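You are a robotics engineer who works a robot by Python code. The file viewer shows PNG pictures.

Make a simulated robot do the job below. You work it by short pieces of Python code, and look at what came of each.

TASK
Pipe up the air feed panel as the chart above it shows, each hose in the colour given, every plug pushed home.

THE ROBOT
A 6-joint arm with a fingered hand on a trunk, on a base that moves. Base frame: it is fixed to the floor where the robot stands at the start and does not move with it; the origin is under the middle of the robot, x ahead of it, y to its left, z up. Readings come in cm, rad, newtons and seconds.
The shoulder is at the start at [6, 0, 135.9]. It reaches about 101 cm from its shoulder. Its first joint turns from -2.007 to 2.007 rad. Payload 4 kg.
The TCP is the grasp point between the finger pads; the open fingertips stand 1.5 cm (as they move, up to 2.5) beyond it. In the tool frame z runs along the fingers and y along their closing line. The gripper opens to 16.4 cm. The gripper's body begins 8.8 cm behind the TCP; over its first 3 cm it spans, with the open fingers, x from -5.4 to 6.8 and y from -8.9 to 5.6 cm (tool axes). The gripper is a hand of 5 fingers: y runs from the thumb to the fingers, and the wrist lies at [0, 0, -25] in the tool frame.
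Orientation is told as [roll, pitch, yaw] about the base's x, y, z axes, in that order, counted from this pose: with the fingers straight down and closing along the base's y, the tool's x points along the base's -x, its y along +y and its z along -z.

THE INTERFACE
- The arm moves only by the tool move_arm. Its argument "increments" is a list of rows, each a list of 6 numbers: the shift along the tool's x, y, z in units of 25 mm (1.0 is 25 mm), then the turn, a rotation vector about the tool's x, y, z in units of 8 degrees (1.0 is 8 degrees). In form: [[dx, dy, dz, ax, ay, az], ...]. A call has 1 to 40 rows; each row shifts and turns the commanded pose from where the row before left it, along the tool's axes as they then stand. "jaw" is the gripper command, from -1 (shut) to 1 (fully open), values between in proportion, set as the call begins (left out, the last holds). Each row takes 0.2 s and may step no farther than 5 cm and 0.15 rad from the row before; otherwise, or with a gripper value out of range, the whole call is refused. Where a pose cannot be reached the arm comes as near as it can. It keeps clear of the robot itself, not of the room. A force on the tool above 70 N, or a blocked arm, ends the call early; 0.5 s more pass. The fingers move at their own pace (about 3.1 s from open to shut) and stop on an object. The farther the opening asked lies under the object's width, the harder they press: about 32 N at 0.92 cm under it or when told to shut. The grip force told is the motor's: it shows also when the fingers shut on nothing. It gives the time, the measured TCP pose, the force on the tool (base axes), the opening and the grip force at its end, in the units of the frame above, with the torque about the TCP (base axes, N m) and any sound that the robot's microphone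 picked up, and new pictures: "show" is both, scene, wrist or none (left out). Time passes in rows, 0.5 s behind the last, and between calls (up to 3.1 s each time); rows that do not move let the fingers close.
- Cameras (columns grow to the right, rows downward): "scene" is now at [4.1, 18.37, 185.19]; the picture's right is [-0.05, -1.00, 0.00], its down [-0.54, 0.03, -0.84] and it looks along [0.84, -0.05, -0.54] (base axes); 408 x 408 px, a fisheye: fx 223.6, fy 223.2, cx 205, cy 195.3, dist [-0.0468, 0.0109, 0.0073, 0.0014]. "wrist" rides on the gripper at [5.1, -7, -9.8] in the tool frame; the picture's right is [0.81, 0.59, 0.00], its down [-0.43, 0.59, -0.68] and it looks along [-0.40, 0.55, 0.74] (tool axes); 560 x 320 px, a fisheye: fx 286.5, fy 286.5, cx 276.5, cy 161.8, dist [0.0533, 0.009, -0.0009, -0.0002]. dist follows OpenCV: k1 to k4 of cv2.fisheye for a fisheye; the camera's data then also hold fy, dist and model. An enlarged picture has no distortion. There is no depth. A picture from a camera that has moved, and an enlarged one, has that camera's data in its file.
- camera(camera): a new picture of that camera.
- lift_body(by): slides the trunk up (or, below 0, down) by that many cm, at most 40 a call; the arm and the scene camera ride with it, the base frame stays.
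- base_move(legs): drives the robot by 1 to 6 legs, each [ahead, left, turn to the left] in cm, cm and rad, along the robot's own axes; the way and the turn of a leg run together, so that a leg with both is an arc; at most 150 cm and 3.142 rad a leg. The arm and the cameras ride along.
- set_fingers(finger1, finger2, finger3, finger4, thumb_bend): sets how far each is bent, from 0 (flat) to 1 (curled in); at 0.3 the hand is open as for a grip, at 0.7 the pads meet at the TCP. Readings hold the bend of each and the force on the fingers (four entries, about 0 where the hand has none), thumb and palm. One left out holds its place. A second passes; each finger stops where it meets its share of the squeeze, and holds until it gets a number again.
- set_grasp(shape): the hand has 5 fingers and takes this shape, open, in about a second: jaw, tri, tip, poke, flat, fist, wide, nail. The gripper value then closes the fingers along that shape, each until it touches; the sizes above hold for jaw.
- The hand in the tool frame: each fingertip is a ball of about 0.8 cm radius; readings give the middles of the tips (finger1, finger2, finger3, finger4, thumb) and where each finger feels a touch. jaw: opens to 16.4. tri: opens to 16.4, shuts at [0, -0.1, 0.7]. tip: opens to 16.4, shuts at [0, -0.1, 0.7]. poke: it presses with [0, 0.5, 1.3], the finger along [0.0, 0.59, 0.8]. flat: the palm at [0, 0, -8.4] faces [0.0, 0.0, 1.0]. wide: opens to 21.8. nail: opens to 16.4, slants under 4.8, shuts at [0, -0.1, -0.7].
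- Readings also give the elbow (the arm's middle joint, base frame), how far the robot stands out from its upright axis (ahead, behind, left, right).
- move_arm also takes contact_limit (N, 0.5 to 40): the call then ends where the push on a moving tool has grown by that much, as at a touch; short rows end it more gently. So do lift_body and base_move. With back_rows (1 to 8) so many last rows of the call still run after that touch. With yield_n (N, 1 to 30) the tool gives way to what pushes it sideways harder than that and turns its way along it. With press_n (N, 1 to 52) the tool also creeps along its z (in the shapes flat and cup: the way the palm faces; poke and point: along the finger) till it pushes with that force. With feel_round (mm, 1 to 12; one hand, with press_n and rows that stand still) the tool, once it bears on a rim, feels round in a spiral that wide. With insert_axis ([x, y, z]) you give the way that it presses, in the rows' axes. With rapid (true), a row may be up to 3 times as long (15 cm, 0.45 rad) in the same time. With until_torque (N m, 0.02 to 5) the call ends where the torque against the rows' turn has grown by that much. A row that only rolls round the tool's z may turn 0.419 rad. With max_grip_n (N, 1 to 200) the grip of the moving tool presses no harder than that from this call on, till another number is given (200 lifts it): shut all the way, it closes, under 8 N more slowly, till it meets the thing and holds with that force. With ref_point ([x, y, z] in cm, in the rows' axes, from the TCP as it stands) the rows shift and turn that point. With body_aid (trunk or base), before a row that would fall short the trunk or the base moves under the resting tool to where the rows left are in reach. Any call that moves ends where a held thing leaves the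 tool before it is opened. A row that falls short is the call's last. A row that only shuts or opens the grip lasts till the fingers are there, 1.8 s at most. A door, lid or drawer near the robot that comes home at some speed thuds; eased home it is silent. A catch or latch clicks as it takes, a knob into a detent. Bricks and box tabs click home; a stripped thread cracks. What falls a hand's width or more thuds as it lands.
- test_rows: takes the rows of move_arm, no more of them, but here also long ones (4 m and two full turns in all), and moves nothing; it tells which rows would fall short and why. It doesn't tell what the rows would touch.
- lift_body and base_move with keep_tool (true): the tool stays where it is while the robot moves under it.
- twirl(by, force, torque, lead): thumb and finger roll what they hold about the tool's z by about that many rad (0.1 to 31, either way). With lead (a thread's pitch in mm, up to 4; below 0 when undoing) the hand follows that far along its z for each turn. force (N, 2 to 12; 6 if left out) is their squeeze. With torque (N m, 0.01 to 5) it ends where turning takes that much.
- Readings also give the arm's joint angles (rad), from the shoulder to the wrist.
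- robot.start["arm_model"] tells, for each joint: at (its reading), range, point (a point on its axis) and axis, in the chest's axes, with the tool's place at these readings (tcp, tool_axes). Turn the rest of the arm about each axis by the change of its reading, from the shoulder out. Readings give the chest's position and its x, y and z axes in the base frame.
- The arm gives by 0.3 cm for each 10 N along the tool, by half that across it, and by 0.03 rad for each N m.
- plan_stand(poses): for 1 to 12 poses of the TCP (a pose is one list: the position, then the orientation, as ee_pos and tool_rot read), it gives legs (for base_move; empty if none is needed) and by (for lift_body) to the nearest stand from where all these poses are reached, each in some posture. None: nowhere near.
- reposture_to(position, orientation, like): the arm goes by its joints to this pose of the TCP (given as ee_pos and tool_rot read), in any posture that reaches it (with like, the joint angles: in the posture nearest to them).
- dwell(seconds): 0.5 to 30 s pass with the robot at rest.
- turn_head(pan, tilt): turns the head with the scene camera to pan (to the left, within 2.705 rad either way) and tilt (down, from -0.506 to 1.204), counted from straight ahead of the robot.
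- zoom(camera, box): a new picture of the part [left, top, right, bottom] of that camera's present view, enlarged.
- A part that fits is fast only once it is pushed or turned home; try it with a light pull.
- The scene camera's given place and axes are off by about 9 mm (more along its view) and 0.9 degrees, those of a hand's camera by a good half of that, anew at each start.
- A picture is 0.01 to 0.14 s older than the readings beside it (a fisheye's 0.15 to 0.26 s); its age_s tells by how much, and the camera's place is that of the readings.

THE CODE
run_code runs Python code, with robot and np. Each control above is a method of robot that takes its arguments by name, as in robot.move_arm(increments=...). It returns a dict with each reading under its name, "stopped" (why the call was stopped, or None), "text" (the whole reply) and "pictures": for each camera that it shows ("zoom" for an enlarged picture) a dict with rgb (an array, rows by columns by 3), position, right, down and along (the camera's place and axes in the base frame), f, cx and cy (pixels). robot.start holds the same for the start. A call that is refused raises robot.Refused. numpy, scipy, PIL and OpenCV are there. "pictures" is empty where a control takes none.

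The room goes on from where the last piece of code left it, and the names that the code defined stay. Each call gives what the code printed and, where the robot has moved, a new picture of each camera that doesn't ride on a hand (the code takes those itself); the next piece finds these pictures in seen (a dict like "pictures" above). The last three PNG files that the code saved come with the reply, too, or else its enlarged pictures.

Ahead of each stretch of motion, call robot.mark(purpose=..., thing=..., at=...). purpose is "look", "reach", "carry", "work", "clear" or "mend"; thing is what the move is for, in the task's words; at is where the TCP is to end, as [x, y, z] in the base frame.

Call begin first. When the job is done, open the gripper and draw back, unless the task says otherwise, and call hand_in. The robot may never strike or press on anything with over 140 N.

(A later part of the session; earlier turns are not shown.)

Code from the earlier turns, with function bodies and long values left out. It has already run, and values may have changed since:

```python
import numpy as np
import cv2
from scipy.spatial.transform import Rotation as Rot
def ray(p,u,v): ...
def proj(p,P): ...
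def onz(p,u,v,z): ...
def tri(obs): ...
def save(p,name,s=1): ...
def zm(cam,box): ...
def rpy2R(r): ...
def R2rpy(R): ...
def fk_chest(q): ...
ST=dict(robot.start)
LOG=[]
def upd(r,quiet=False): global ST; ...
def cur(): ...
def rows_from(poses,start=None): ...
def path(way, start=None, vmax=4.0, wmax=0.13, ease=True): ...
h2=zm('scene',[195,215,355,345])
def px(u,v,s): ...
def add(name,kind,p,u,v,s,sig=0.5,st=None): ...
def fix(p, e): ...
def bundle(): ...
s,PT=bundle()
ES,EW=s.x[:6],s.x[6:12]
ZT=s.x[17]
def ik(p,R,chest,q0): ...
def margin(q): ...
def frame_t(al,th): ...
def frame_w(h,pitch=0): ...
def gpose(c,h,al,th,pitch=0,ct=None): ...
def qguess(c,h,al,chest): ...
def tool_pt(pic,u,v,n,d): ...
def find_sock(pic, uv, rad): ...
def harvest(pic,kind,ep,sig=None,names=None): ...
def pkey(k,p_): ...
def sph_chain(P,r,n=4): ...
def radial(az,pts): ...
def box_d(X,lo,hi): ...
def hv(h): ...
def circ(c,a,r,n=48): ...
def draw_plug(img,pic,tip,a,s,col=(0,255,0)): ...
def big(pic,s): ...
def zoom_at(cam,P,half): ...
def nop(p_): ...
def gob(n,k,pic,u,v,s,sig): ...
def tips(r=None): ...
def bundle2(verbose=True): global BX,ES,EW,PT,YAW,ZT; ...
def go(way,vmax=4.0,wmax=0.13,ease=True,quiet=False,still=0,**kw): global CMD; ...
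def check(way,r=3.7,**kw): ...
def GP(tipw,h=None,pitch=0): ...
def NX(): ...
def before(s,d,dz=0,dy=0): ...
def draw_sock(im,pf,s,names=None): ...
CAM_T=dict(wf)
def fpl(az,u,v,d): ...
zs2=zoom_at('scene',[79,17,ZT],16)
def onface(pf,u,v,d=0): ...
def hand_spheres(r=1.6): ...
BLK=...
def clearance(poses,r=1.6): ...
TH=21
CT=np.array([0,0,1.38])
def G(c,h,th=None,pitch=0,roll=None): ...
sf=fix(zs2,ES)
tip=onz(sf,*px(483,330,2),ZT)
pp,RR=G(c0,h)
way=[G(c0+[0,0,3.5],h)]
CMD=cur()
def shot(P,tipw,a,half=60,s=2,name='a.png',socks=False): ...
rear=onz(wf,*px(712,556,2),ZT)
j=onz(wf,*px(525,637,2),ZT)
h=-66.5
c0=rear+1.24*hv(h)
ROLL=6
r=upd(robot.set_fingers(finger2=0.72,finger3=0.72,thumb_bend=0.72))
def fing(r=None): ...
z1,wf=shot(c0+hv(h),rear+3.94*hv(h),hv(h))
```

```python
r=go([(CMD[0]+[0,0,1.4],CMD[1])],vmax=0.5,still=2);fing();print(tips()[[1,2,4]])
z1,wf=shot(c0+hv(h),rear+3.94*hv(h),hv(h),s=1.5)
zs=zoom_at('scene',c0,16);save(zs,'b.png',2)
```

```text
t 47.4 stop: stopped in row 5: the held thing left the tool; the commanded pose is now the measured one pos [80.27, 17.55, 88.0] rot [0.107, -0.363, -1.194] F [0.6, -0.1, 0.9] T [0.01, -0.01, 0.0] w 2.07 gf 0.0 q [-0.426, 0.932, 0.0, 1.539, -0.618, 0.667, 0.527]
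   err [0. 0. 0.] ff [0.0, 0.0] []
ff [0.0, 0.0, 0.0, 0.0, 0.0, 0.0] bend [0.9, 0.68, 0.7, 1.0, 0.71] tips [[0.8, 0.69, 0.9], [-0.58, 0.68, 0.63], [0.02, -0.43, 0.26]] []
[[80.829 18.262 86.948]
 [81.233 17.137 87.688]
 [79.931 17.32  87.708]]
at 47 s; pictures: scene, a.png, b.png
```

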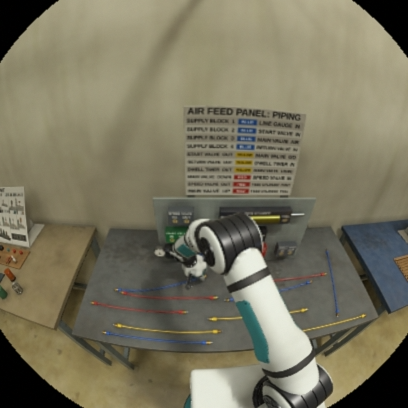

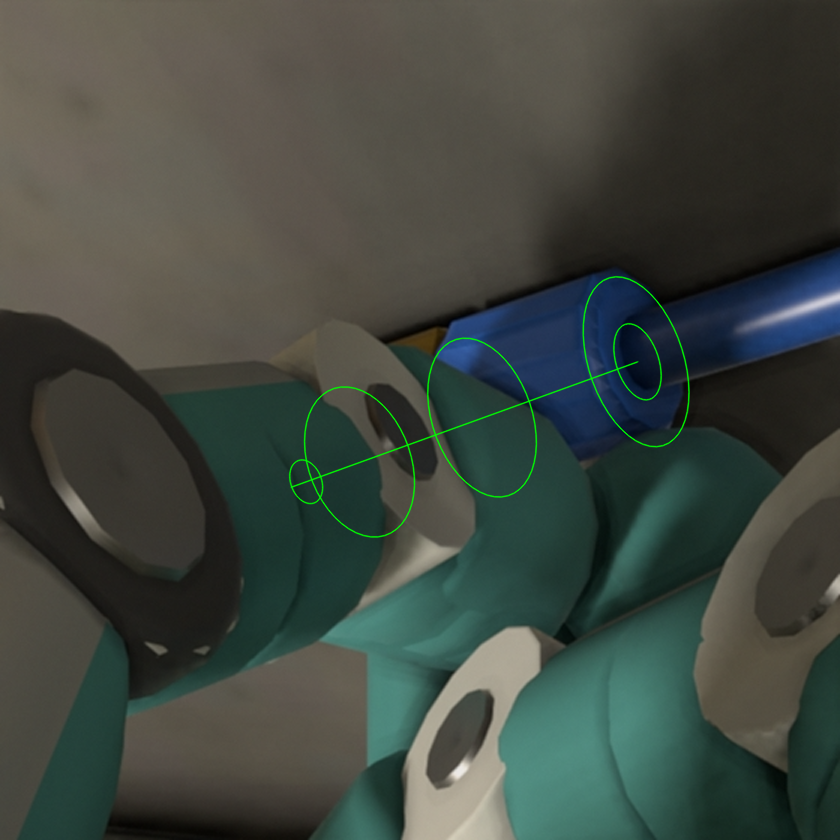

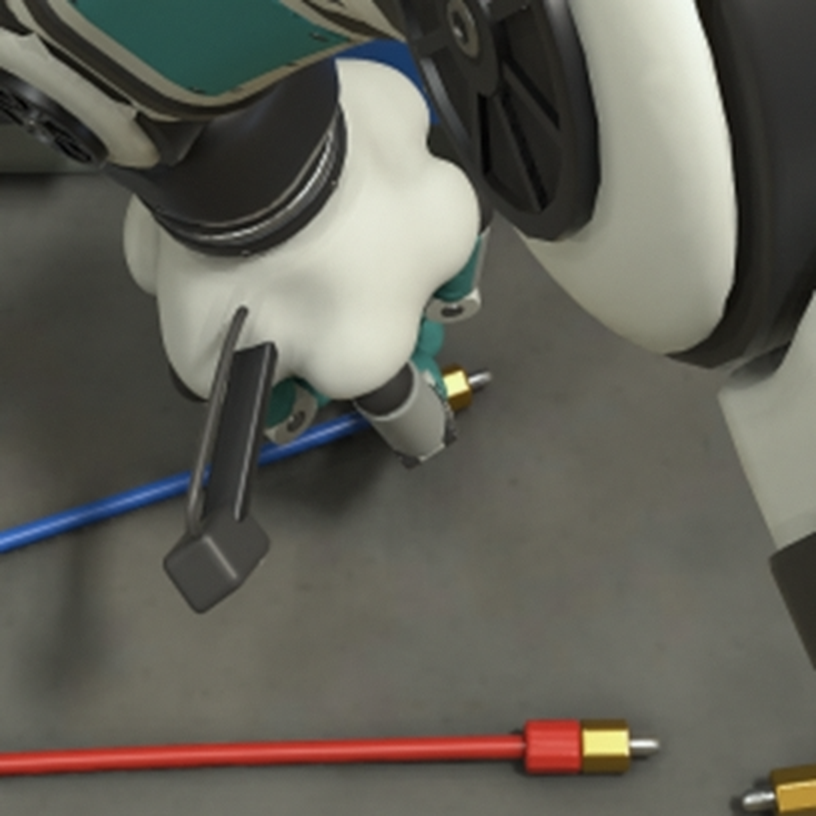

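```python
print('f4 1.0',fpl(198,393,418,.95),fpl(198,557,376,.85));print('f1 .9',fpl(-18,640,267,.95),fpl(-18,533,317,.85))
print('th 3.5',fpl(270,310,140,1.05),fpl(270,437,153,.85))
p,R=cur()
def fplw(pf,az,u,v,d):
    az=np.radians(az);er=np.array([np.cos(az),np.sin(az),0]);n=np.array([np.sin(az),-np.cos(az),0])
    o=R.T@(pf['position']-p);n=n*np.sign(o@n);dd=R.T@ray(pf,u,v);X=o+dd*(d-o@n)/(dd@n);return np.round([X@er,X[2]],2)
print('th closed',fplw(wf,270,120/1.5,472/1.5,1.05),fplw(wf,270,402/1.5,432/1.5,.85))
def render(al,th,Sf,pair,first,second,sock_d=1.5):
    AZ={1:-18,2:54,3:126,4:198,0:270};caps=[]
    def addf(f,pts,col):
        c=radial(AZ[f],pts)
        for i in range(3): caps.append((c[i],c[i+1],1.0,col))
    for f in [Sf]+pair: addf(f,[(4.55,-9.2),(4.2,-4.3),(2.75,-1.25),(1.6,1.0)] if f else [(4.55,-9.2),(5.2,-4.0),(3.2,-1.3),(1.6,.6)],(40,130,120))
    addf(first,[(4.55,-9.2),(2.4,-4.8),(-.6,-4.2),(-2.3,-5.3)],(90,90,90));addf(second,[(4.55,-9.2),(3.4,-4.3),(.6,-2.6),(-1.45,-2.66)],(140,140,140))
    a=frame_t(al,th)[:,0];c=np.array([0,0,1.1])
    caps+=[(c-.4*a,c,.67,(30,60,220)),(c+.9*a,c+1.5*a,.67,(220,170,30)),(c+2*a,c+2.7*a,.2,(255,255,255)),(c-1*a,c-10*a,.3,(30,60,220))]
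    o=CAM_T['position'];u,v=np.meshgrid(np.linspace(-.42,.42,260),np.linspace(-.42,.42,260))
    D=u[...,None]*CAM_T['right']+v[...,None]*CAM_T['down']+CAM_T['along'];D/=np.linalg.norm(D,axis=2,keepdims=True)
    sc=c+(2.9+sock_d)*a;Z=((sc-o)@a)/(D@a);Z[Z<0]=1e3;rr=np.linalg.norm(o+D*Z[...,None]-sc,axis=2)
    im=np.zeros(u.shape+(3,),np.uint8)+50;im[rr<.95]=(255,120,200);im[rr<.28]=0
    for A,B,rad,col in caps:
        for t in np.linspace(0,1,25):
            X=A+(B-A)*t-o;b=D@X;q=rad**2-(X@X-b*b);m=q>0;z=b-np.sqrt(np.maximum(q,0));m&=z<Z;Z[m]=z[m];im[m]=np.array(col)*(0.6+0.4*np.sqrt(q[m])/rad)[:,None]
    cv2.putText(im,f'{al} f{first},{second}',(5,20),0,.6,(255,255,0),2);return im
ims=[render(144,22,2,[4,0],3,1),render(144,22,2,[4,0],1,3),render(36,22,3,[1,0],2,4),render(0,20,0,[2,3],1,4),render(108,20,4,[1,2],3,0),render(72,20,1,[3,4],2,0)]
save(np.vstack([np.hstack(ims[:3]),np.hstack(ims[3:])]),'a.png')
```

```text
f4 1.0 [ 2.85 -4.42] [-0.42 -4.11]
f1 .9 [ 3.61 -4.23] [ 0.59 -2.56]
th 3.5 [ 6.46 -4.73] [ 4.58 -1.83]
th closed [ 4.12 -4.  ] [ 2.1 -1. ]
at 47 s; pictures: a.png
```

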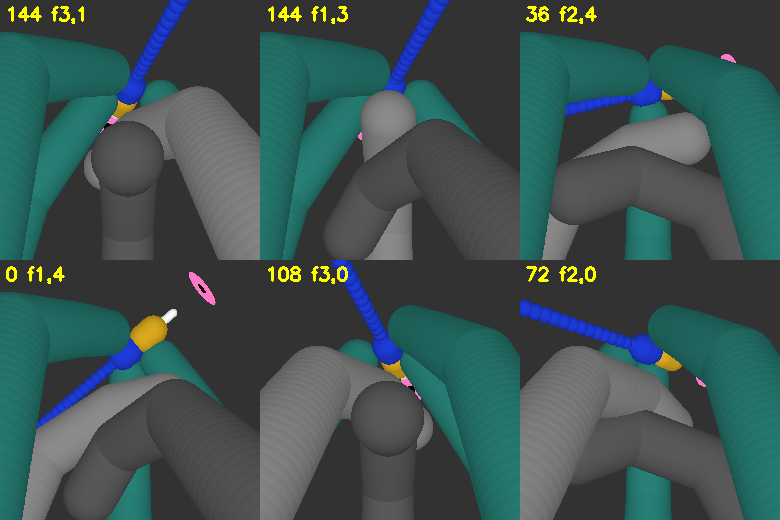

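```python
import re
def touches(r):
    l=[l for l in r['text'].split('\n') if l.startswith('touch')]
    if not l: return None
    return eval(l[0][7:].replace('-,','None,').replace('-]','None]'))
for r in LOG:
    t=touches(r)
    if t:
        pp=np.array(r['ee_pos']);RR=rpy2R(r['tool_rot'])
        for i,x in enumerate(t):
            if x: print(r['clock'],i,r['finger forces'][i],'tip',pp+RR@r['fingertips'][i],'touch',pp+RR@x,'off',RR@(np.array(x)-r['fingertips'][i]),'F',r['wrist_force'])
print(LOG[-1].keys())
```

```text
23.7 1 0.9 tip [78.708 24.981 86.071] touch [78.927 25.127 84.978] off [ 0.219  0.146 -1.093] F [-0.2, -0.7, 1.7]
25.7 1 2.6 tip [77.473 26.467 85.957] touch [76.953 26.353 85.876] off [-0.52  -0.113 -0.082] F [-1.5, -2.9, 13.1]
25.7 2 14.1 tip [75.145 25.562 85.945] touch [74.812 25.581 85.2  ] off [-0.333  0.02  -0.745] F [-1.5, -2.9, 13.1]
27.4 1 5.8 tip [77.636 26.614 85.912] touch [77.368 26.66  85.636] off [-0.267  0.046 -0.276] F [0.2, -3.5, 11.9]
27.4 2 12.9 tip [75.203 25.997 85.99 ] touch [75.109 26.036 85.239] off [-0.094  0.039 -0.751] F [0.2, -3.5, 11.9]
28.8 1 3.0 tip [75.686 27.118 89.567] touch [75.261 27.001 89.603] off [-0.425 -0.116  0.037] F [-0.2, -0.2, -0.5]
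28.8 2 3.0 tip [73.322 26.302 89.487] touch [73.915 26.363 89.475] off [ 0.593  0.06  -0.012] F [-0.2, -0.2, -0.5]
44.8 1 1.8 tip [81.607 19.213 85.983] touch [81.45  19.037 85.052] off [-0.157 -0.176 -0.931] F [-0.1, -0.5, 2.3]
46.1 1 11.5 tip [81.499 18.622 85.925] touch [81.173 18.416 85.539] off [-0.326 -0.206 -0.385] F [-0.7, 1.2, 7.8]
46.1 2 5.6 tip [81.75  17.192 86.657] touch [81.569 16.638 85.985] off [-0.182 -0.554 -0.672] F [-0.7, 1.2, 7.8]
46.1 4 12.4 tip [79.852 17.189 86.628] touch [80.166 17.332 85.748] off [ 0.314  0.144 -0.88 ] F [-0.7, 1.2, 7.8]
dict_keys(['stopped', 'text', 'clock', 'ee_pos', 'tool_rot', 'wrist_force', 'torque', 'grip_width', 'gripper_force', 'shape', 'bend', 'finger forces', 'fingertips', 'joint angles', 'elbow', "joints allow a turn about the tool's z of", 'trunk travel left (down, up)', 'robot x, y, heading', 'stands out', 'chest position', 'chest axes', 'head pan, tilt', 'stopped in row 5', 'pictures'])
at 47 s; pictures: none, as the robot has not moved
```

```python
ZC=[(85.66,0.06)];bundle2(False);print(ZT,EW,PT['S1'])
AL=144;TH=22;ROLL=0;CT=np.array([0,0,1.3])
def G(c,h,th=None,pitch=0,roll=None):
    roll=ROLL if roll is None else roll
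    Fw=frame_w(h,pitch);R=Rot.from_rotvec(Fw[:,0]*np.radians(roll)).as_matrix()@Fw@frame_t(AL,TH if th is None else th).T
    return np.array(c,float)-R@CT,R
def hand_spheres(r=1.6):
    S=[];k=np.clip((r-1.5)/2.2,0,1.3)
    for az,nm in((54,'f2'),(198,'f4'),(270,'th')):
        c=radial(az,[(4.55,-9.2),(4.2+2.0*k,-4.3),(2.75+2.25*k,-1.25),(r,1.1-.2*k)])
        S+=[(*s_,nm) for s_ in sph_chain(c[:2],1.0)+sph_chain(c[1:3],.9)+sph_chain(c[2:],.8)]
    S+=[(*s_,'f3') for s_ in sph_chain(radial(126,[(4.55,-9.2),(2.85,-4.4),(-.4,-4.1),(-2.3,-5.3)]),1.0)]
    S+=[(*s_,'f1') for s_ in sph_chain(radial(-18,[(4.55,-9.2),(3.6,-4.2),(.6,-2.6),(-1.45,-2.66)]),.95)]
    for az in range(0,360,15):
        S+=[(radial(az,[(5.1,z)])[0],.4,'body') for z in(-9.0,-11,-13)]
    for az in range(0,360,30): S+=[(radial(az,[(3.5,z)])[0],1.2,'wrist') for z in(-15,-18,-22,-26)]
    S.append((np.array([5.1,-6.9,-11.])-1.0*np.array([-.4,.55,.74]),1.9,'cam'))
    return np.array([s_[0] for s_ in S]),np.array([s_[1] for s_ in S]),[s_[2] for s_ in S]
c0[2]=ZT
robot.mark(purpose='mend',thing='blue hose plug',at=list(G(c0,h)[0]))
way=[G(c0+[-.5,0,3.5],h)];check(way,r=3)
r=go(way,vmax=1.5)
r=upd(robot.set_fingers(finger1=0.56,finger2=0.6,finger3=0.58,finger4=0.6,thumb_bend=0.6),True);print(r['bend'])
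r=upd(robot.set_fingers(finger3=1.0),True);print(r['bend'])
r=upd(robot.set_fingers(finger1=1.0,finger2=0.625,finger4=0.625,thumb_bend=0.625),True);print(r['bend'],r['fingertips'])
```

```text
85.66664325259165 [ 0.002 -0.002 -0.003  0.185  0.724 -0.717] [86.512 20.115 93.663]
6 rows {'table': (1.13, 'f2', 0), 'panel': (4.68, 'f2', 5), 'blocks': (1.28, 'f2', 5), 'barrel': (15.91, 'body', 5)} every row is in reach

t 49.0 stop: None pos [79.67, 17.53, 90.22] rot [0.234, -0.31, -1.828] F [0.4, -0.6, 0.0] T [0.01, 0.01, -0.02] w 2.11 gf 0.0 q [-0.438, 0.929, 0.0, 1.471, -0.536, 0.829, 1.049]
   err [-0.131 -0.014 -0.152] ff [0.1, 0.0] []
[0.64, 0.6, 0.58, 0.78, 0.6]
[0.56, 0.6, 0.87, 0.6, 0.6]
[0.86, 0.62, 1.0, 0.62, 0.62] [[-1.06, 0.37, -2.06], [1.4, 1.98, 0.56], [1.11, -1.73, -4.81], [-2.33, -0.78, 0.63], [-0.08, -2.53, 0.73]]
at 53 s; pictures: scene
```

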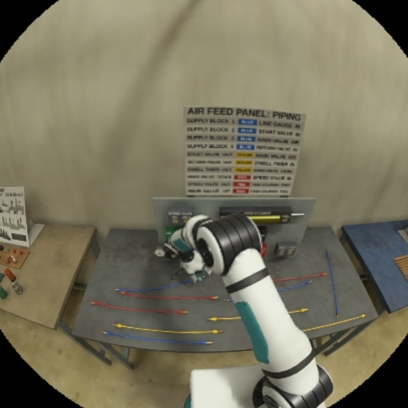

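```python
z1,wf=shot(c0,rear*[1,1,0]+[0,0,ZT]+3.94*hv(h),hv(h),half=70,s=1.5)
w=robot.camera(camera='wrist')['pictures']['wrist'];save(w,'b.png',1.5)
```

```text
at 53 s; pictures: a.png, b.png
```

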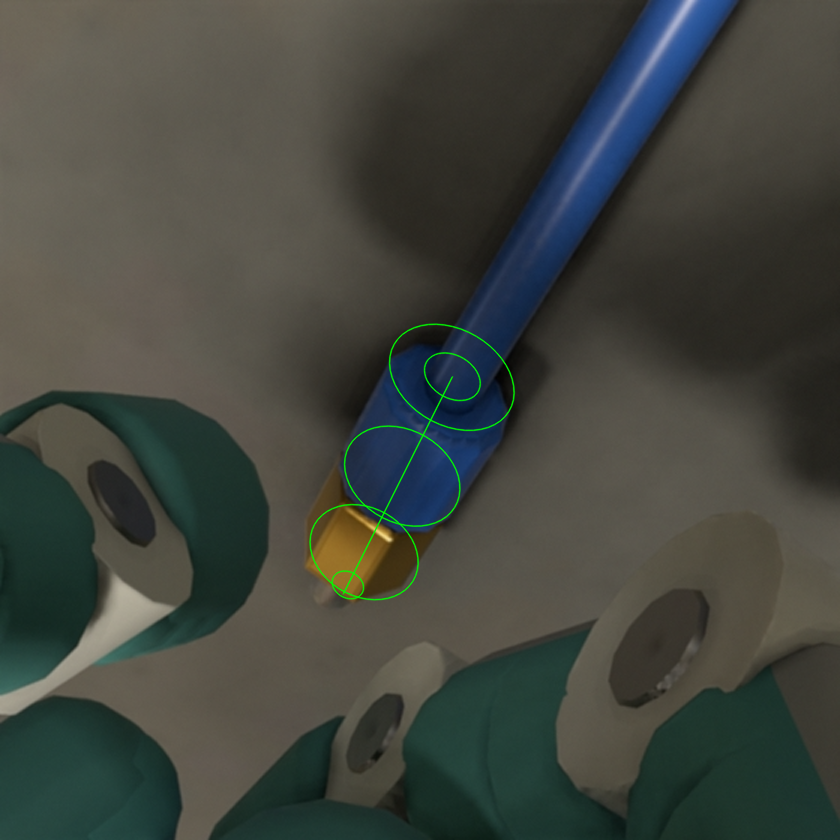

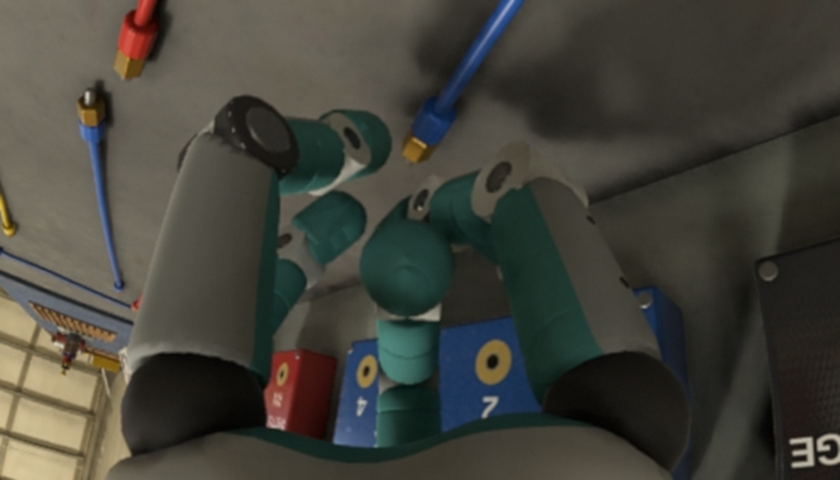

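```python
rear=onz(wf,*px(447,393,1.5),ZT);j=onz(wf,*px(362,545,1.5),ZT);h=np.degrees(np.arctan2(*(j-rear)[[1,0]]));print(rear,h,np.linalg.norm(j-rear))
CT=np.array([0.12*np.cos(np.radians(54)),0.12*np.sin(np.radians(54)),1.3]);c0=rear+1.3*hv(h)
def fing(r=None):
    r=r or ST;idx=(1,3,4);t=touches(r) or [None]*5;F=frame_t(AL,TH);pp=np.array(r['ee_pos']);RR=rpy2R(r['tool_rot'])
    for i in idx:
        X=np.array(r['fingertips'][i])
        print('  f',i+1,'N',r['finger forces'][i],'bend',r['bend'][i],'tip(a,d,l)',np.round((X-CT)@F,2),'z',round((pp+RR@X)[2],2),'touch',None if not t[i] else (np.round((np.array(t[i])-CT)@F,2),round((pp+RR@t[i])[2],2)))
r=go([G(c0+[0,0,0.7],h)],vmax=1.5)
r=go([G(c0+[0,0,-0.7],h)],vmax=0.15,ease=False,contact_limit=3);fing()
r=upd(robot.set_fingers(finger2=0.73,finger4=0.70,thumb_bend=0.69));fing()
z1,wf=shot(c0+hv(h),rear+3.94*hv(h),hv(h),s=1.5)
```

```text
[80.127 18.027 85.667] -68.3837861008289 2.705585198633609
t 54.0 stop: None pos [80.36, 17.28, 87.6] rot [0.236, -0.309, -1.858] F [0.0, -0.2, -0.2] T [0.04, -0.02, 0.05] w 3.26 gf 0.0 q [-0.428, 1.0, 0.0, 1.419, -0.538, 0.819, 1.075]
   err [0.045 0.053 0.028] ff [0.0, 0.1] []
t 55.6 stop: stopped in row 6: the force on the tool changed by as much as was asked; the commanded pose now lies on the row's line, as far along as the tool got pos [80.26, 17.24, 87.06] rot [0.236, -0.307, -1.858] F [0.3, 1.1, 0.1] T [0.01, 0.02, 0.02] w 3.09 gf 0.1 q [-0.428, 1.009, 0.0, 1.417, -0.541, 0.812, 1.079]
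   err [0. 0. 0.] ff [0.0, 0.0] []
  f 2 N 0.0 bend 0.62 tip(a,d,l) [-0.25 -0.7   2.3 ] z 86.56 touch None
  f 4 N 0.1 bend 0.62 tip(a,d,l) [ 1.07 -1.16 -2.12] z 87.01 touch None
  f 5 N 0.0 bend 0.62 tip(a,d,l) [-1.54 -0.1  -1.98] z 85.95 touch None
t 56.9 stop: None pos [80.48, 17.23, 87.37] rot [0.237, -0.307, -1.858] F [0.8, 0.6, 5.8] T [-0.01, 0.03, -0.01] w 3.32 gf 4.3 q [-0.428, 1.005, 0.0, 1.414, -0.541, 0.815, 1.077]
  f 2 N 2.1 bend 0.71 tip(a,d,l) [-0.39 -0.74  0.4 ] z 86.9 touch (array([-0.43,  0.07,  0.2 ]), np.float64(86.09))
  f 4 N 1.7 bend 0.68 tip(a,d,l) [ 0.21 -0.77 -0.99] z 86.94 touch (array([ 0.38, -0.1 , -0.53]), np.float64(86.27))
  f 5 N 4.7 bend 0.32 tip(a,d,l) [-1.36  0.21 -1.95] z 85.95 touch (array([-1.37,  1.03, -1.46]), np.float64(85.13))
at 57 s; pictures: scene, a.png
```

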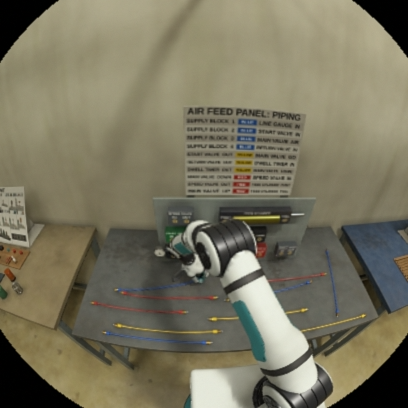

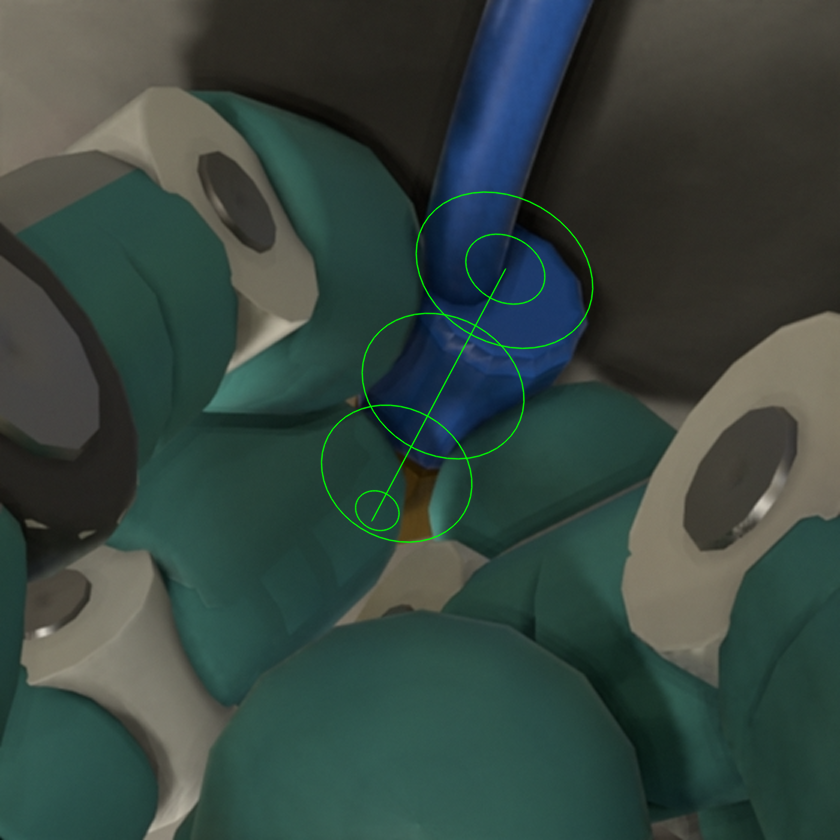

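```python
robot.mark(purpose='mend',thing='blue hose plug',at=[68,4,92])
r=upd(robot.set_fingers(finger2=0.6,finger4=0.6,thumb_bend=0.6),True)
AL=0;TH=7;ROLL=2;CT=np.array([0,0,1.1])
def hand_spheres(r=1.6):
    S=[];k=np.clip((r-1.5)/2.2,0,1.3)
    for az,nm in((54,'f2'),(126,'f3'),(270,'th')):
        c=radial(az,[(4.55,-9.2),(4.2+2.0*k,-4.3),(2.75+2.25*k,-1.25),(r,1.0-.1*k)])
        S+=[(*s_,nm) for s_ in sph_chain(c[:2],1.0)+sph_chain(c[1:3],.9)+sph_chain(c[2:],.75)]
    S+=[(*s_,'f1') for s_ in sph_chain(radial(-18,[(4.55,-9.2),(2.85,-4.4),(-.4,-4.1),(-2.3,-5.3)]),1.0)]
    S+=[(*s_,'f4') for s_ in sph_chain(radial(198,[(4.55,-9.2),(3.6,-4.2),(.6,-2.6),(-1.45,-2.66)]),.95)]
    for az in range(0,360,15):
        S+=[(radial(az,[(5.1,z)])[0],.4,'body') for z in(-9.0,-11,-13)]
    for az in range(0,360,30): S+=[(radial(az,[(3.5,z)])[0],1.2,'wrist') for z in(-15,-18,-22,-26)]
    S.append((np.array([5.1,-6.9,-11.])-1.0*np.array([-.4,.55,.74]),1.7,'cam'))
    return np.array([s_[0] for s_ in S]),np.array([s_[1] for s_ in S]),[s_[2] for s_ in S]
sf=fix(h2,ES);tipB=onz(sf,*px(111,400,2.5),ZT);rearB=onz(sf,*px(143,398,2.5),ZT);print(tipB,rearB)
h=95;c0=tipB-2.75*hv(h)
way=[(CMD[0]+[-0.7,0,4],CMD[1]),G(c0+[0,0,4.5],h)];check(way,r=2.8)
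robot.mark(purpose='reach',thing='blue hose plug',at=list(G(c0,h)[0]))
r=upd(robot.set_fingers(finger1=0.74),True) if False else None
r=go(way,vmax=3)
r=upd(robot.set_fingers(finger1=0.58,finger3=0.6),True);print(r['bend'])
r=upd(robot.set_fingers(finger1=1.0),True);print(r['bend'])
r=upd(robot.set_fingers(finger4=1.0,finger2=0.625,finger3=0.625,thumb_bend=0.64),True);print(r['bend'],r['fingertips'])
z1,wf=shot(c0,tipB,hv(h),half=70,s=1.5)
```

```text
[67.177  7.994 85.667] [67.282  4.292 85.667]
8 rows {'table': (1.55, 'th', 0), 'panel': (4.44, 'f2', 0), 'blocks': (1.04, 'f2', 0), 'barrel': (10.06, 'wrist', 4)} every row is in reach

t 60.3 stop: None pos [67.58, 5.34, 91.6] rot [-0.033, 0.125, -1.49] F [-0.3, -0.5, -0.5] T [0.02, -0.02, 0.01] w 4.52 gf 0.1 q [-0.04, 0.621, 0.0, 1.986, 0.23, 0.581, -0.234]
   err [0.114 0.216 0.342] ff [0.1, 0.0] []
[0.63, 0.6, 0.77, 0.6, 0.59]
[0.89, 0.6, 0.6, 0.6, 0.59]
[1.0, 0.62, 0.62, 0.87, 0.64] [[-2.01, 0.7, -4.82], [1.48, 2.02, 0.72], [-1.45, 2.0, 0.74], [1.42, 0.52, -2.31], [0.0, -2.06, 0.72]]
at 64 s; pictures: scene, a.png
```

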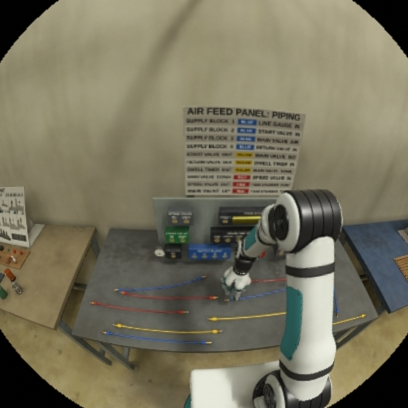

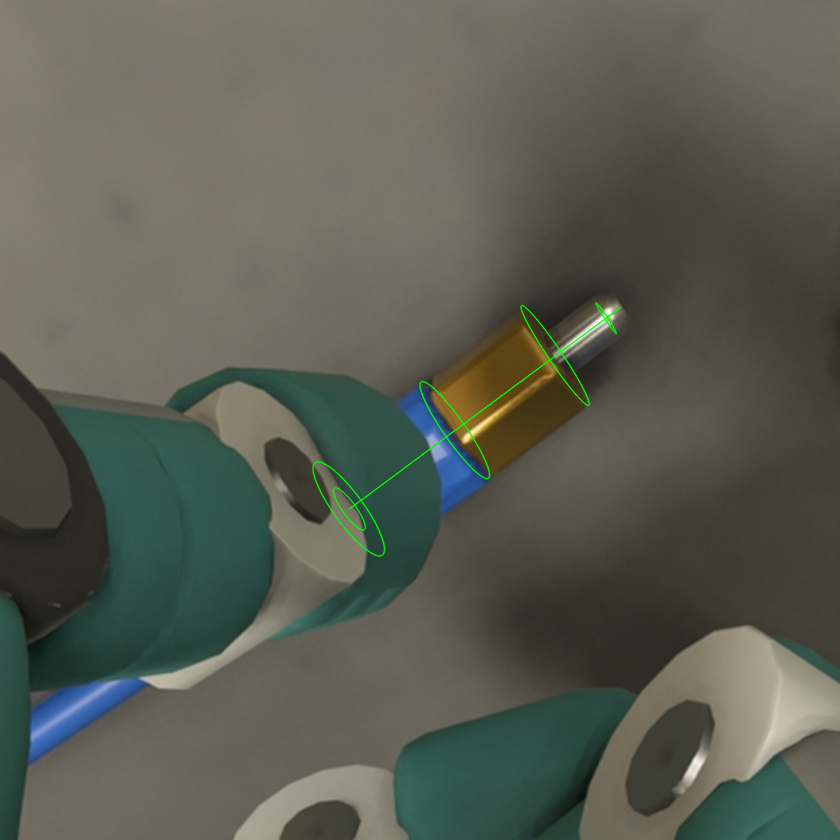

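```python
def fing(r=None):
    r=r or ST;idx=(1,2,4);t=touches(r) or [None]*5;pp=np.array(r['ee_pos']);RR=rpy2R(r['tool_rot'])
    for i in idx:
        X=np.array(r['fingertips'][i])
        print('  f',i+1,'N',r['finger forces'][i],'bend',r['bend'][i],'tip',X,'z %.2f'%(pp+RR@X)[2],'' if not t[i] else 'touch %s z %.2f'%(t[i],(pp+RR@t[i])[2]))
h=94.5;CT=np.array([0,0,1.1]);c0=tipB-2.75*hv(h)
r=go([G(c0+[0,0,0.6],h)],vmax=1.5);fing()
low=tips()[[1,2,4],2].min();print(low)
r=go([(CMD[0]+[0,0,86.12-low],CMD[1])],vmax=0.3,ease=False,still=1);fing()
```

```text
t 65.5 stop: None pos [67.47, 5.19, 87.48] rot [-0.039, 0.125, -1.5] F [-0.5, 0.1, 0.2] T [0.0, -0.01, 0.03] w 5.28 gf 0.1 q [-0.038, 0.721, 0.0, 1.96, 0.253, 0.515, -0.253]
   err [0.029 0.068 0.122] ff [0.0, 0.0] []
  f 2 N 0.0 bend 0.62 tip [1.48 2.02 0.72] z 86.87 
  f 3 N 0.0 bend 0.62 tip [-1.45  2.    0.74] z 86.49 
  f 5 N 0.1 bend 0.64 tip [ 0.   -2.06  0.72] z 86.85 
86.48818187034058
t 66.4 stop: None pos [67.53, 5.15, 87.0] rot [-0.038, 0.124, -1.5] F [-1.0, -0.1, -0.1] T [0.01, 0.0, 0.01] w 5.29 gf 0.0 q [-0.037, 0.731, 0.0, 1.957, 0.255, 0.508, -0.258]
   err [0.089 0.028 0.01 ] ff [0.1, 0.0] []
  f 2 N 0.1 bend 0.62 tip [1.48 2.02 0.72] z 86.39 
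  f 3 N 0.0 bend 0.62 tip [-1.45  2.    0.74] z 86.01 
  f 5 N 0.0 bend 0.64 tip [ 0.   -2.06  0.72] z 86.36
at 66 s; pictures: scene
```

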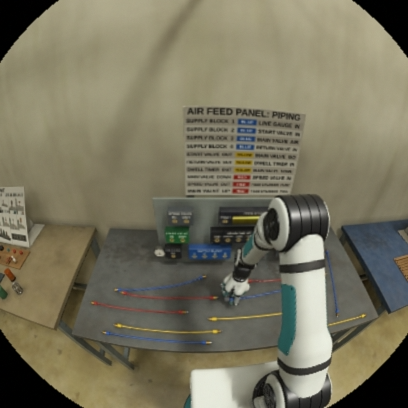

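```python
ROLL=-4
pp,RR=G(c0,h);T=pp+np.array(ST['fingertips'])[[1,2,4]]@RR.T;print(T[:,2])
dz=86.04-T[:,2].min()
r=go([(pp+[0,0,dz],RR)],vmax=0.3,wmax=0.06,ease=False,still=1);fing();print('CT z',ZT+dz)
r=upd(robot.set_fingers(finger2=0.69,finger3=0.69,thumb_bend=0.69));fing()
z1,wf=shot(c0+hv(h),tipB,hv(h),half=60,s=1.5)
```

```text
[86.364 85.986 85.899]
t 67.2 stop: None pos [67.3, 5.06, 86.95] rot [0.069, 0.126, -1.486] F [-0.4, 0.4, -0.4] T [-0.04, 0.01, -0.01] w 5.29 gf 0.0 q [-0.033, 0.695, 0.0, 2.046, 0.375, 0.36, -0.389]
   err [-0.028 -0.053  0.053] ff [0.0, 0.1] []
  f 2 N 0.0 bend 0.62 tip [1.48 2.02 0.72] z 86.56 
  f 3 N 0.1 bend 0.62 tip [-1.45  2.    0.74] z 86.17 
  f 5 N 0.0 bend 0.64 tip [ 0.   -2.06  0.72] z 86.10 
CT z 85.80744955945447
t 68.5 stop: None pos [67.32, 5.04, 87.0] rot [0.069, 0.126, -1.488] F [0.6, 1.1, 1.4] T [-0.02, -0.05, 0.05] w 4.83 gf 13.3 q [-0.033, 0.693, 0.0, 2.046, 0.374, 0.36, -0.387]
  f 2 N 7.2 bend 0.67 tip [0.65 1.06 0.95] z 86.21 touch [0.49, 0.56, 0.95] z 86.16
  f 3 N 7.9 bend 0.65 tip [-0.69  1.1   1.  ] z 86.00 touch [-0.71, 0.71, 1.15] z 85.82
  f 5 N 12.1 bend 0.7 tip [ 0.   -0.93  0.6 ] z 86.34 touch [-0.01, -0.5, 0.81] z 86.16
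at 69 s; pictures: scene, a.png
```

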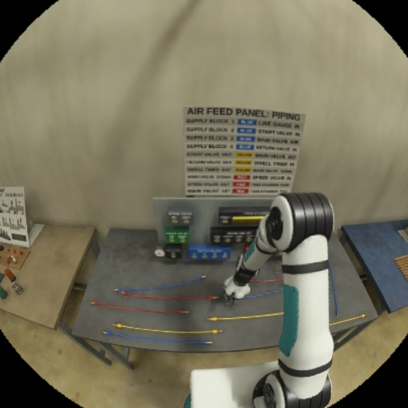

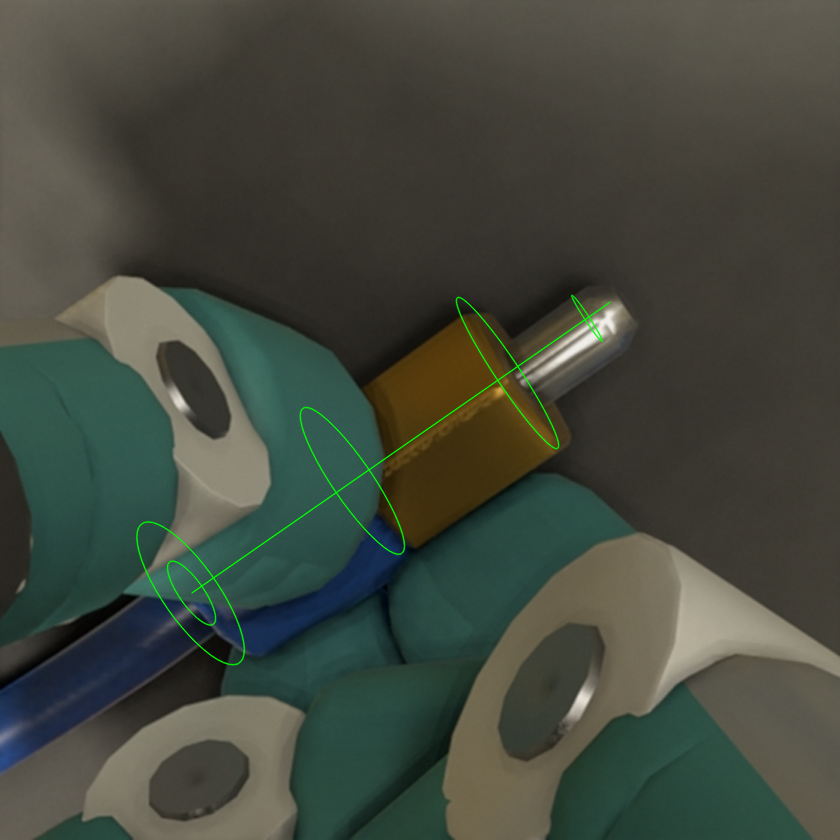

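```python
robot.mark(purpose='carry',thing='blue hose plug',at=[82,6.2,95])
r=go([(CMD[0]+[0,0,5],CMD[1])],vmax=1.5,still=1);fing()
p,R=cur();TIP_T=np.array([2.8,0,1.35]);AX_T=frame_t(0,7)[:,0]
z1,wf=shot(p+R@np.array([1.5,0,1.2]),p+R@TIP_T,R@AX_T,half=60,s=1.5)
zs=zoom_at('scene',p,16);save(zs,'b.png',2)
```

```text
t 69.8 stop: stopped in row 4: the held thing left the tool; the commanded pose is now the measured one pos [67.43, 5.07, 88.65] rot [0.067, 0.126, -1.489] F [-0.6, -0.1, -0.1] T [0.02, -0.03, -0.01] w 4.54 gf 0.0 q [-0.033, 0.649, 0.0, 2.058, 0.344, 0.393, -0.358]
   err [0. 0. 0.] ff [0.0, 0.1] []
  f 2 N 0.0 bend 0.68 tip [0.86 0.76 0.7 ] z 88.12 
  f 3 N 0.1 bend 0.71 tip [-0.3   0.4   0.58] z 88.06 
  f 5 N 0.0 bend 0.7 tip [ 0.04 -0.7   0.29] z 88.32
at 70 s; pictures: scene, a.png, b.png
```

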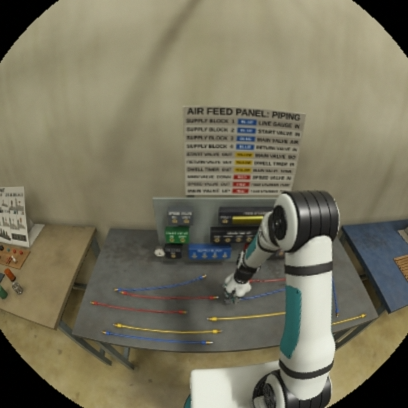

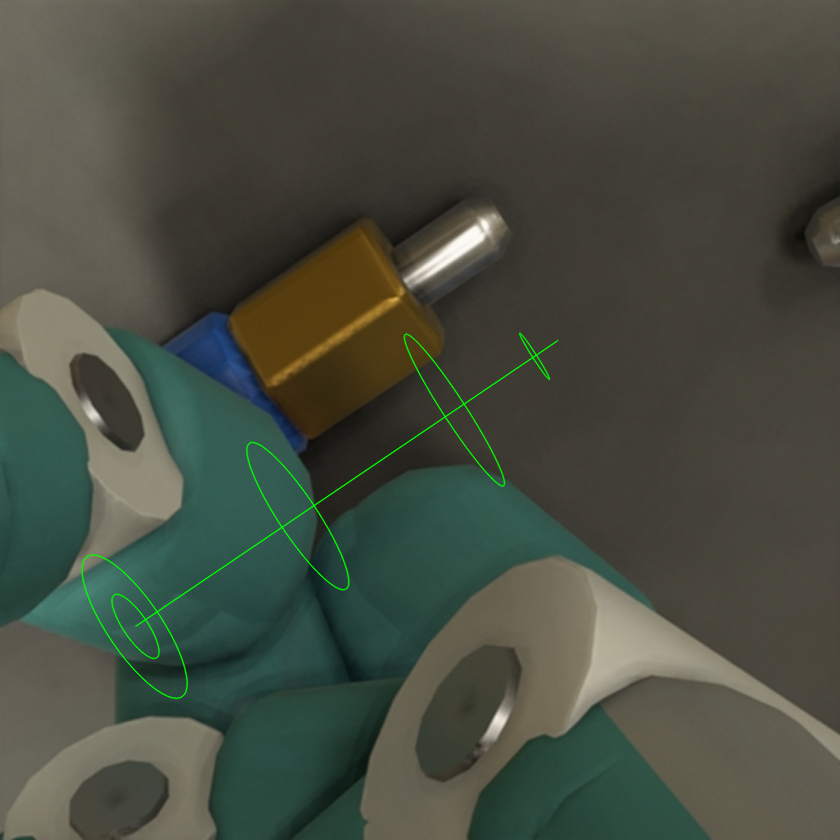

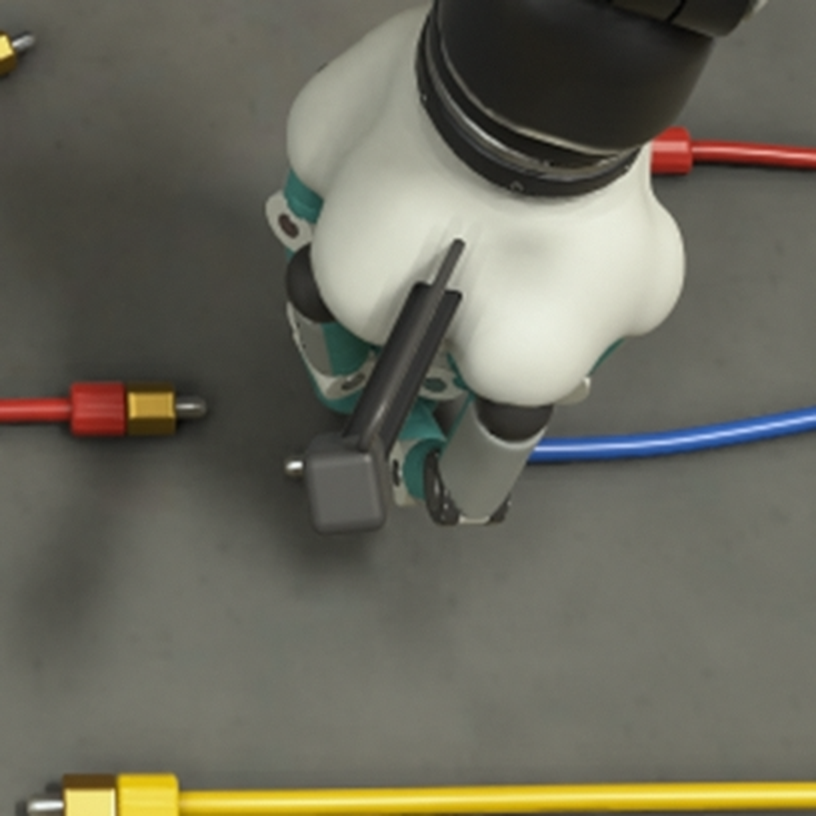

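```python
ZC=[(85.78,0.08)];bundle2(False);print(ZT,EW)
wf=fix(z1,EW);tipB=onz(wf,*px(503,221,1.5),ZT);j=onz(wf,*px(268,380,1.5),ZT);h=np.degrees(np.arctan2(*(tipB-j)[[1,0]]));print(tipB,h,np.linalg.norm(tipB-j))
robot.mark(purpose='mend',thing='blue hose plug',at=[67.5,5,86.8])
r=upd(robot.set_fingers(finger2=0.675,finger3=0.675,thumb_bend=0.625),True);fing()
FT=np.array(r['fingertips'])[[1,2,4]]
TH=10
def grasp_pose(tipw,h,FT,s=3.0,th=None,pitch=0,gap=0.17):
    # plug axis 'gap' clear of the pair; thumb and rear finger level, on the table
    global CT
    CT=np.array([0,FT[:2,1].mean()-1.45-gap,0.9]);best=None
    for ro in np.arange(-12,12.1,.5):
        pp,RR=G(tipw-s*hv(h),h,th,pitch,ro);T=pp+FT@RR.T;e=abs(T[1,2]-T[2,2]-0.03)
        if best is None or e<best[0]: best=(e,pp+[0,0,tipw[2]+0.17-T[:,2].min()],RR,ro)
    return best[1],best[2],best[3]
pp,RR,ro=grasp_pose(tipB,h,FT,s=3.05);print(ro,(pp+FT@RR.T),RR.T@(tipB-pp))
```

```text
85.75396143333892 [ 0.002 -0.002 -0.004  0.199  0.775 -0.763]
[67.324  8.066 85.754] 92.7316142585653 2.324028313360822
  f 2 N 0.0 bend 0.67 tip [0.96 1.14 0.55] z 88.32 
  f 3 N 0.0 bend 0.67 tip [-0.81  1.03  0.68] z 87.96 
  f 5 N 0.0 bend 0.63 tip [ 0.06 -2.1   0.43] z 88.11 
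-8.0 [[69.013  5.979 86.413]
 [69.047  4.258 85.966]
 [65.857  4.92  85.924]] [ 3.018 -0.524  1.351]
at 71 s; pictures: scene
```

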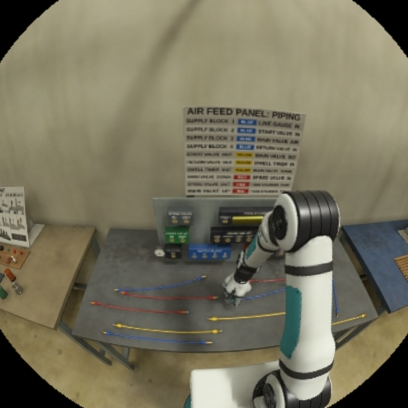

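```python
TH=7;FTc=np.array([[.9,1.08,.68],[-.85,1.08,.7],[0,-2.1,.55]])
pp,RR,ro=grasp_pose(tipB,h,FTc,s=3.05,gap=0.14);print(ro)
r=go([(pp+[0,0,1.5],RR),(pp+[0,0,0.5],RR)],vmax=1.0,wmax=0.06);fing()
r=go([(pp+[0,0,-0.6],RR)],vmax=0.12,ease=False,contact_limit=4);fing()
z1,wf=shot(tipB-1.5*hv(h),tipB,hv(h),half=60,s=1.5)
```

```text
-5.0
t 72.2 stop: None pos [67.79, 5.08, 87.24] rot [0.091, 0.121, -1.511] F [-1.0, 0.0, -0.2] T [0.01, 0.02, 0.02] w 5.27 gf 0.1 q [-0.035, 0.686, 0.0, 2.054, 0.386, 0.333, -0.375]
   err [-0.114  0.15   0.089] ff [0.1, 0.0] []
  f 2 N 0.1 bend 0.67 tip [0.96 1.14 0.55] z 86.91 
  f 3 N 0.0 bend 0.67 tip [-0.81  1.03  0.68] z 86.56 
  f 5 N 0.0 bend 0.63 tip [ 0.03 -2.2   0.52] z 86.53 
t 74.8 stop: stopped in row 10: the force on the tool changed by as much as was asked; the commanded pose now lies on the row's line, as far along as the tool got pos [67.93, 4.93, 86.64] rot [0.094, 0.121, -1.512] F [0.6, 1.7, 5.0] T [-0.04, -0.05, -0.02] w 4.26 gf 2.7 q [-0.031, 0.702, 0.0, 2.049, 0.398, 0.323, -0.391]
   err [0. 0. 0.] ff [0.0, 5.5] []
  f 2 N 0.0 bend 0.67 tip [0.96 1.14 0.55] z 86.32 
  f 3 N 5.5 bend 0.67 tip [-0.81  1.03  0.68] z 85.97 touch [-1.08, 0.7, 1.54] z 85.05
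  f 5 N 0.1 bend 0.64 tip [ 0.02 -1.61 -0.24] z 86.73
at 75 s; pictures: scene, a.png
```

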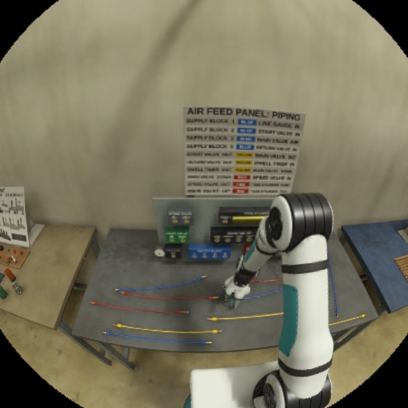

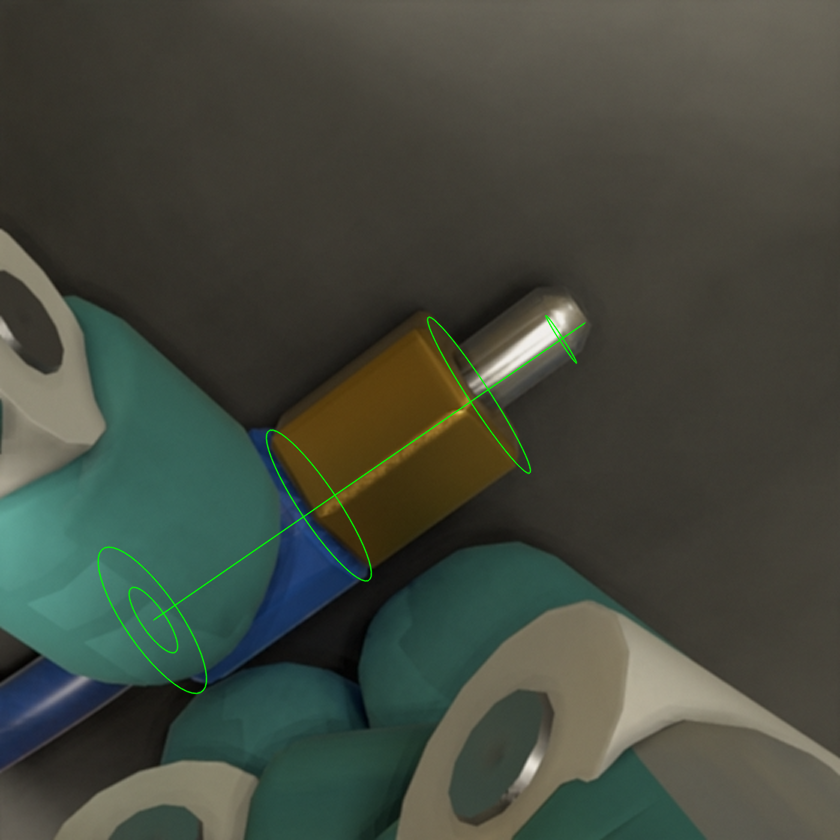

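```python
r=upd(robot.set_fingers(thumb_bend=0.59),True);fing();print(r['wrist_force'],r['ee_pos'])
z1,wf=shot(tipB-2.5*hv(h),tipB,hv(h),half=80,s=1.5)
```

```text
f 2 N 0.0 bend 0.67 tip [0.98 1.05 0.7 ] z 86.13 
  f 3 N 2.3 bend 0.7 tip [-0.36  0.79  0.61] z 86.04 touch [-0.29, 0.58, 1.23] z 85.41
  f 5 N 0.0 bend 0.6 tip [ 0.01 -2.15 -0.09] z 86.50 
[1.4, -0.7, 2.2] [67.87, 4.77, 86.61]
at 76 s; pictures: scene, a.png
```

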